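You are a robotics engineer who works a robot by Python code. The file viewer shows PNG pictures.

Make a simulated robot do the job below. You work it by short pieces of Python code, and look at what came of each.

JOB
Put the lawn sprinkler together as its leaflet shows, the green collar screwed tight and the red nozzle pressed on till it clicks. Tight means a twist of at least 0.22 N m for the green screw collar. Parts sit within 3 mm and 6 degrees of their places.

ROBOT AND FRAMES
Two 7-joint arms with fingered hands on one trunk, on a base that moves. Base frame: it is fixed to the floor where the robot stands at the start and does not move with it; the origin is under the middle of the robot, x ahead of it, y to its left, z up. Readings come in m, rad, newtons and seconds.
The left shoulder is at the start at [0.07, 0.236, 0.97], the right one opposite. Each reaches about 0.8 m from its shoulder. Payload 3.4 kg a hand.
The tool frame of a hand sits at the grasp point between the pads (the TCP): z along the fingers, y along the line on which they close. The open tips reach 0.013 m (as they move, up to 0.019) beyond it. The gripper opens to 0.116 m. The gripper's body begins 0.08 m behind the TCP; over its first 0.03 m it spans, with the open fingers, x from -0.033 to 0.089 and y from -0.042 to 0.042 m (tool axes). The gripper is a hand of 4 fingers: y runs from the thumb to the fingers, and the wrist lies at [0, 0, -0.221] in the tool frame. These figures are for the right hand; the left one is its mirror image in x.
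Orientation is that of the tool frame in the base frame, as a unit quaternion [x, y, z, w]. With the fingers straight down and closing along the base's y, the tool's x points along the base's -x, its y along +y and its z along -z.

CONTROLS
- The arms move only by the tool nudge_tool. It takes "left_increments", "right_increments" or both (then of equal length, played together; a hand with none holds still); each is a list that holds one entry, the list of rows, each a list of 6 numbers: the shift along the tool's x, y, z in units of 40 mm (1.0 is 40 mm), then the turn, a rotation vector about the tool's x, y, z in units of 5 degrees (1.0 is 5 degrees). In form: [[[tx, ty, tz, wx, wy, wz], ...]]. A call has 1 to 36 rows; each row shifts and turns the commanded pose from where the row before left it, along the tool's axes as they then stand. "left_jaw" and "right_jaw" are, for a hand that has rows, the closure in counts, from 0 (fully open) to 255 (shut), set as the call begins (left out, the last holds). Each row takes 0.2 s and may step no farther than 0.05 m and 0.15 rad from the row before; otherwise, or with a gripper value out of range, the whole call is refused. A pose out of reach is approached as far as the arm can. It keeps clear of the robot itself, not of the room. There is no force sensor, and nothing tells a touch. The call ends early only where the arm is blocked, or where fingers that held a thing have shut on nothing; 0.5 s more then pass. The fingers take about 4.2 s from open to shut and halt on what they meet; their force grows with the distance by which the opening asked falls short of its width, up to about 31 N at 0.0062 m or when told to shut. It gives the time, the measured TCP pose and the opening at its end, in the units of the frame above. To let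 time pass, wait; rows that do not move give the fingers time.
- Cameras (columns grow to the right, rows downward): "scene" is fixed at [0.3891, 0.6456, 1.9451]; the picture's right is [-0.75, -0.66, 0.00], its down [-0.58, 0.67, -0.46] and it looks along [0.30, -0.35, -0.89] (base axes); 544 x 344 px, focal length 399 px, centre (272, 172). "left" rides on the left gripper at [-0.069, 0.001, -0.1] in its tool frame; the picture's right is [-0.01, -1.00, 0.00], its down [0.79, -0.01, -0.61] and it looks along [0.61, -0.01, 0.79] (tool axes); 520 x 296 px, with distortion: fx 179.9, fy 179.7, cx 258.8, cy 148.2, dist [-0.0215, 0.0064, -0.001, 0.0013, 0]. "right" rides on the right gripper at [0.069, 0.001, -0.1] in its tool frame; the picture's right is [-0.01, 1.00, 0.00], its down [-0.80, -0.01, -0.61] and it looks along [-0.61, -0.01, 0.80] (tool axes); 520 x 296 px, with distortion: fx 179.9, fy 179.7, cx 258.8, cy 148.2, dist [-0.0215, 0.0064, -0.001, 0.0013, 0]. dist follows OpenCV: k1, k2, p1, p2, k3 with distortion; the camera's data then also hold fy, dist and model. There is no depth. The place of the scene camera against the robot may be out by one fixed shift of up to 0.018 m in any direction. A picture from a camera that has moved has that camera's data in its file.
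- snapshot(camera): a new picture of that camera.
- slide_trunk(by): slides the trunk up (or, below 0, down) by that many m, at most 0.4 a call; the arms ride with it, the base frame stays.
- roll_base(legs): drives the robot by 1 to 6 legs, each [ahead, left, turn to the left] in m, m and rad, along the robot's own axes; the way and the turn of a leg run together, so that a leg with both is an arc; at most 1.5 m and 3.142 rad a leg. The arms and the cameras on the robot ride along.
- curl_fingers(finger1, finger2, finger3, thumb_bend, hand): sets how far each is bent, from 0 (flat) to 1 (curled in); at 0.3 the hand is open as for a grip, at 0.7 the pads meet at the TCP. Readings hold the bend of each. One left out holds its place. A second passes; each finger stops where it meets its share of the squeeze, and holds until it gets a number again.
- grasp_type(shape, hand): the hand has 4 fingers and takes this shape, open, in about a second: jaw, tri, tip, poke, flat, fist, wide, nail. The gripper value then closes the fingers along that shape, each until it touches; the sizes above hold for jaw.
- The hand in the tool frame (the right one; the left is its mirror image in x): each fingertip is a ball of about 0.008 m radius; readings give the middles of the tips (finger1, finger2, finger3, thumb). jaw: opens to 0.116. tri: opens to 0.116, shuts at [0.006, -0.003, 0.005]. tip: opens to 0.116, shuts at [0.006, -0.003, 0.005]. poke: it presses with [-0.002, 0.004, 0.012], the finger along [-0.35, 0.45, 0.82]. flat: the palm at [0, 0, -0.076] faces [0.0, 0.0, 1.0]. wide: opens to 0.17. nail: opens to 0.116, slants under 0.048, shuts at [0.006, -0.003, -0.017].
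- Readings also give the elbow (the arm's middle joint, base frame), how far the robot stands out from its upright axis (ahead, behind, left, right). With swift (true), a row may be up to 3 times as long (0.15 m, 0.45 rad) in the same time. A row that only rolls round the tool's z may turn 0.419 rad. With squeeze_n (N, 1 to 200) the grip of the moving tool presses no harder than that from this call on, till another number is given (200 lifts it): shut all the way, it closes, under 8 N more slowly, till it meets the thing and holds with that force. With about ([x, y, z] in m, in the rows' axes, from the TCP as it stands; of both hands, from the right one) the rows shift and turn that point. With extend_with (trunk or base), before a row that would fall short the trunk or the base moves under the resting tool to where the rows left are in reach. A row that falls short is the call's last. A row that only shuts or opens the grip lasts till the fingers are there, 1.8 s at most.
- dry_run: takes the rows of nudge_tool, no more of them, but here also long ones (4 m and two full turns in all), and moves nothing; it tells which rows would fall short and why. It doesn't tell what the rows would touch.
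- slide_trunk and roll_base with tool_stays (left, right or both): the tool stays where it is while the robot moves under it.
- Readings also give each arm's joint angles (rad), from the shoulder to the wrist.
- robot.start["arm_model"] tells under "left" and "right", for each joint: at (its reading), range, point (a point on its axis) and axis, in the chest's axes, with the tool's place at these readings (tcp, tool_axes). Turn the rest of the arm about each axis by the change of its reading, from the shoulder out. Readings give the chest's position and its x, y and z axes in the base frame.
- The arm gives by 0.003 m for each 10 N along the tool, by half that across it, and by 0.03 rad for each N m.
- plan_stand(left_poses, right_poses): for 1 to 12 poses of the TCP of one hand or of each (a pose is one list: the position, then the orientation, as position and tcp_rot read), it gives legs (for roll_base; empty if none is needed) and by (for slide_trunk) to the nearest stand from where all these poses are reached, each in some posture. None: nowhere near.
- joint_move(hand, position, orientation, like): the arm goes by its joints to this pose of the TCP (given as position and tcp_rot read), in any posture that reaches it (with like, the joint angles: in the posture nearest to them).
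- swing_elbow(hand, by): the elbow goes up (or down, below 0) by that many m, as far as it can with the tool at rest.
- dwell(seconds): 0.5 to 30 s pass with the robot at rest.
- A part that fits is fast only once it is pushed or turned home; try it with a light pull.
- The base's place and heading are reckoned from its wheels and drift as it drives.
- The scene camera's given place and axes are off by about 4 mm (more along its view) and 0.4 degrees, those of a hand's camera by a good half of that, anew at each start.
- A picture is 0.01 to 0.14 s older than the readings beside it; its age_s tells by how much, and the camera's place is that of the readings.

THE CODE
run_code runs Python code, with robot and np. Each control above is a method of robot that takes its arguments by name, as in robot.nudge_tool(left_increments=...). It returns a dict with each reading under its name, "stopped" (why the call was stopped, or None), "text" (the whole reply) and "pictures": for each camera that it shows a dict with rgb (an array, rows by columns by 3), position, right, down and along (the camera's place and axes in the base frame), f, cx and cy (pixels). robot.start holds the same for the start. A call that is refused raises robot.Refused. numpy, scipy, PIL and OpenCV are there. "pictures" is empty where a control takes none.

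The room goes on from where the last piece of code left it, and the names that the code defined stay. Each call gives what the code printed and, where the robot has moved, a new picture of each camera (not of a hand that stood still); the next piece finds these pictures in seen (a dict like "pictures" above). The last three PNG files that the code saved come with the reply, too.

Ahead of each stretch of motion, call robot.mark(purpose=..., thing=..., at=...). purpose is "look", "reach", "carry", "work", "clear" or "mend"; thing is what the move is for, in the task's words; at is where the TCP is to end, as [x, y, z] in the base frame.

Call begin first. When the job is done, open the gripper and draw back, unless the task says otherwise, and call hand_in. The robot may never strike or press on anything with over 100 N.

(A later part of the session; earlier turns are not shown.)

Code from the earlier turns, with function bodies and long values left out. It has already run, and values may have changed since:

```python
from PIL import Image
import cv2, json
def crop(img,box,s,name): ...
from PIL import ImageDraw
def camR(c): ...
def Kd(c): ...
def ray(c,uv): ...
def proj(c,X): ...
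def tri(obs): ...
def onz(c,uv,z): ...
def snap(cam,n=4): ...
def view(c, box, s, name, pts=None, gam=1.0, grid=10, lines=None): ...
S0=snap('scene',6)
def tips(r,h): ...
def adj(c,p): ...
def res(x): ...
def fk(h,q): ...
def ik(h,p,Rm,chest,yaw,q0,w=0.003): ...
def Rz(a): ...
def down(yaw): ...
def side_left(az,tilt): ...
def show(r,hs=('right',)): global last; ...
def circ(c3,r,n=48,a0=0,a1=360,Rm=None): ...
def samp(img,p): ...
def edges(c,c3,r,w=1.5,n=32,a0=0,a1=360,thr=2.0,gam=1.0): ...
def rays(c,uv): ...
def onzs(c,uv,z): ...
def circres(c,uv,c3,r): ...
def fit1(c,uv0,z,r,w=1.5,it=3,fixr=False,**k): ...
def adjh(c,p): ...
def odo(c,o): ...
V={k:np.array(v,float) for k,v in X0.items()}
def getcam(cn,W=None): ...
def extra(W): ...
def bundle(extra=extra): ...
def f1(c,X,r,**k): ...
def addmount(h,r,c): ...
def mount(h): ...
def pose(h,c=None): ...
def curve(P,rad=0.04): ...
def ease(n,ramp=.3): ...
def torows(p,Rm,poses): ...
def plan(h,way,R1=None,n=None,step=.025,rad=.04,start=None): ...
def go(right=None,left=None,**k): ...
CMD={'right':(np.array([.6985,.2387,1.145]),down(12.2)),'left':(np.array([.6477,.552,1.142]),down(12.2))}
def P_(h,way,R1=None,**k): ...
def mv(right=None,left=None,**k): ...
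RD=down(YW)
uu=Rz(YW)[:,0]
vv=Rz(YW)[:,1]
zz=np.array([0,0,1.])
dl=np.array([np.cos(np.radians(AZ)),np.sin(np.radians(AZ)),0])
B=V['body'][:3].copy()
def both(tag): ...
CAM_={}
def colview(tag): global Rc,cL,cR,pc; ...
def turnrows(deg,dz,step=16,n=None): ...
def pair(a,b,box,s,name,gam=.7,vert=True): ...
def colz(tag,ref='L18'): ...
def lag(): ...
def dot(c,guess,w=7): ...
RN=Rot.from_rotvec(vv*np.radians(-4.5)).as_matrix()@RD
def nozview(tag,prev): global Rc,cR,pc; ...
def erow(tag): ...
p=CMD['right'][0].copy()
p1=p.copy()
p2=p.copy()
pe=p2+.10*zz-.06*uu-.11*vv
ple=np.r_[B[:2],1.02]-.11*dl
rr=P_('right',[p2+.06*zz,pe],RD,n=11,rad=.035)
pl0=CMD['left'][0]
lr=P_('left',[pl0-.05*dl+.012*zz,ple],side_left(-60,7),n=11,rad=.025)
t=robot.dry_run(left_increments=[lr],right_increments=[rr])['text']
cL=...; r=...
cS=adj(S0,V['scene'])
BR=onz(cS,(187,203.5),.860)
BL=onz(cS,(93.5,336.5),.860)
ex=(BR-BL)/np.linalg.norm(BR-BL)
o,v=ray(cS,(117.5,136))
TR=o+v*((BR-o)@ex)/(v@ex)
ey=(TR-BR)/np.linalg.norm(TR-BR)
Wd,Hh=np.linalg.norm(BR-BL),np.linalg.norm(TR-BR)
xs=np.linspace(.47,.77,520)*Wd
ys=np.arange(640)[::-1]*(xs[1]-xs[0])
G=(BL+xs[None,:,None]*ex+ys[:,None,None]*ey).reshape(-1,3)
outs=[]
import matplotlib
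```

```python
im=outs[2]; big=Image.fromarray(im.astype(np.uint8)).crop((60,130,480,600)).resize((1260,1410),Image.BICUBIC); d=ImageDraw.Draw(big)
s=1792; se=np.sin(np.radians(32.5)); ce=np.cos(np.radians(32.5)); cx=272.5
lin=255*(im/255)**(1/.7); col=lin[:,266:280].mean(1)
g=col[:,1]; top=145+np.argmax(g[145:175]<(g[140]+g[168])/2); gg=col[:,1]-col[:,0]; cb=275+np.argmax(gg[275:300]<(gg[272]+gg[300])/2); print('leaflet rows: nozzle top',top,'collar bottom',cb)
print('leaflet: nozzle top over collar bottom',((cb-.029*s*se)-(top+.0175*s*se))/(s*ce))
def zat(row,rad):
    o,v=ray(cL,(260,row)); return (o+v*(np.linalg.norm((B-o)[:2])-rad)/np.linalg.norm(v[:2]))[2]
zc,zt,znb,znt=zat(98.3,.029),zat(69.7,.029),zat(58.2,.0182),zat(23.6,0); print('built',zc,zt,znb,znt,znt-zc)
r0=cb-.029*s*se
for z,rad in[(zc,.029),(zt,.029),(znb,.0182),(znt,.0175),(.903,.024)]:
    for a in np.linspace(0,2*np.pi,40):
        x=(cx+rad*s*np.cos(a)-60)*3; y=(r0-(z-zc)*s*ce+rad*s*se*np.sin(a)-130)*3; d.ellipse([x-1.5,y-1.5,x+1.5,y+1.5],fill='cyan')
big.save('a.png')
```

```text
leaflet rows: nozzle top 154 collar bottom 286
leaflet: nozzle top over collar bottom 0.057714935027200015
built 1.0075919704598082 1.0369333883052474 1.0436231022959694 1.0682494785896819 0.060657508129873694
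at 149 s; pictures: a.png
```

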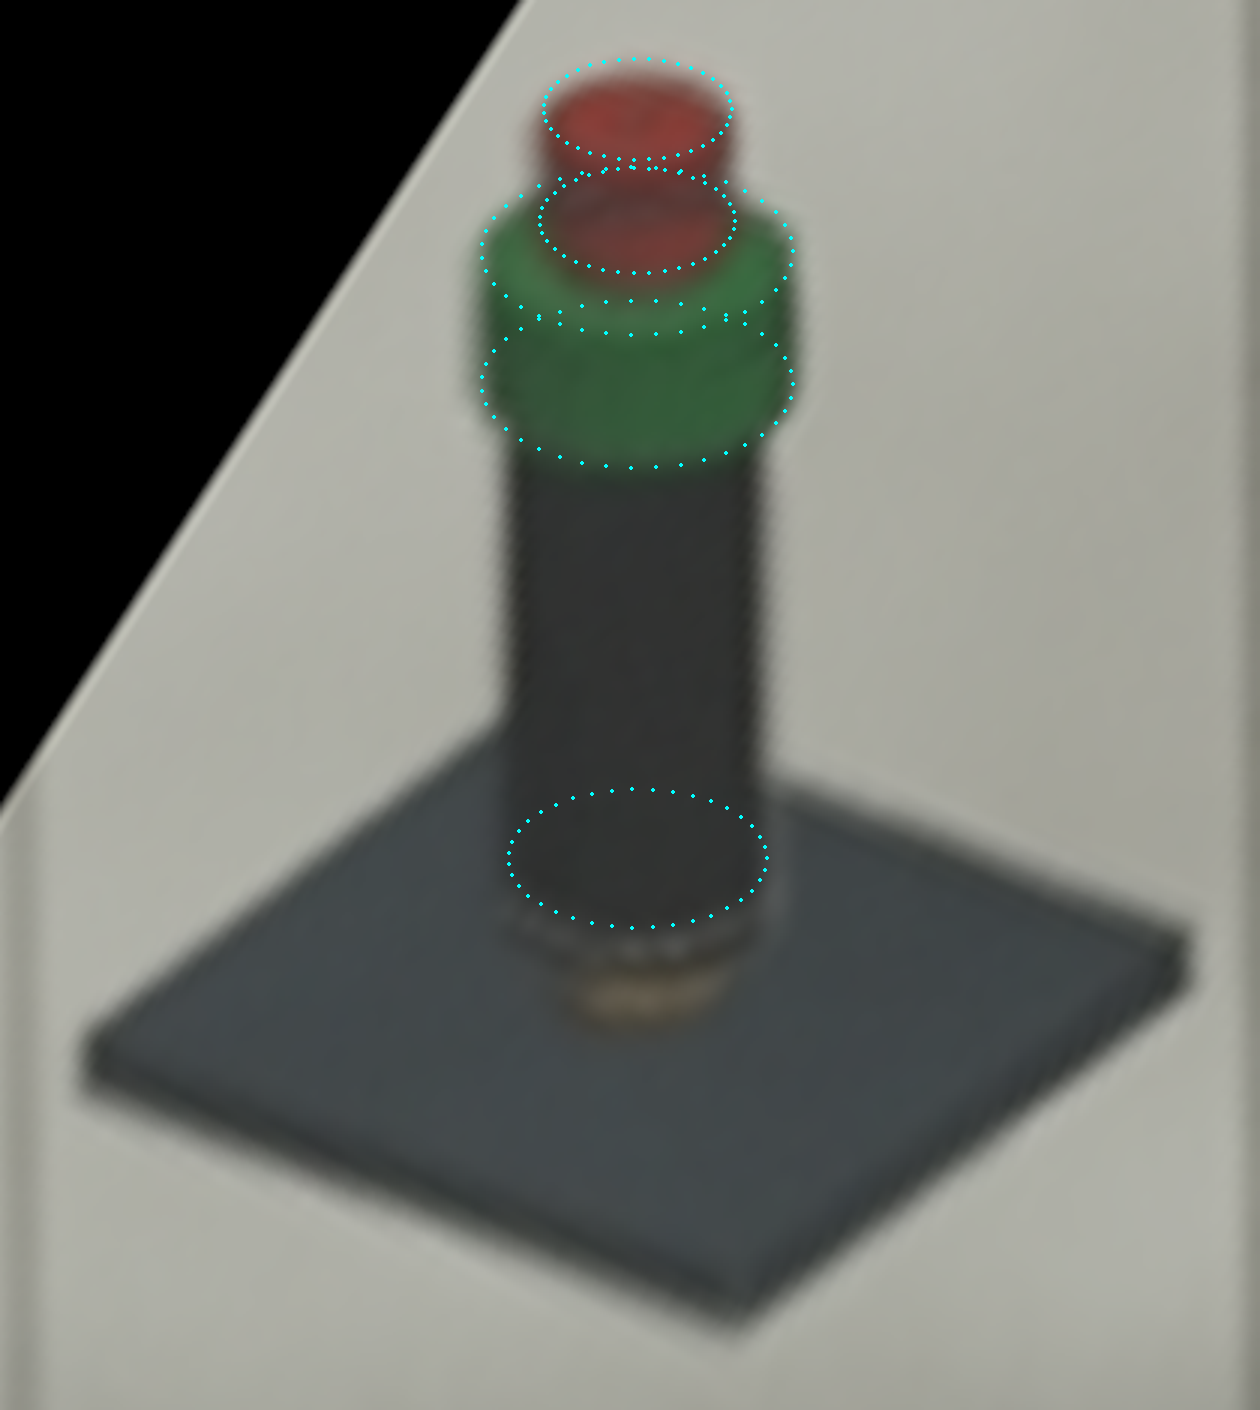

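Request:
hand_in()

```text
Handed in.
```

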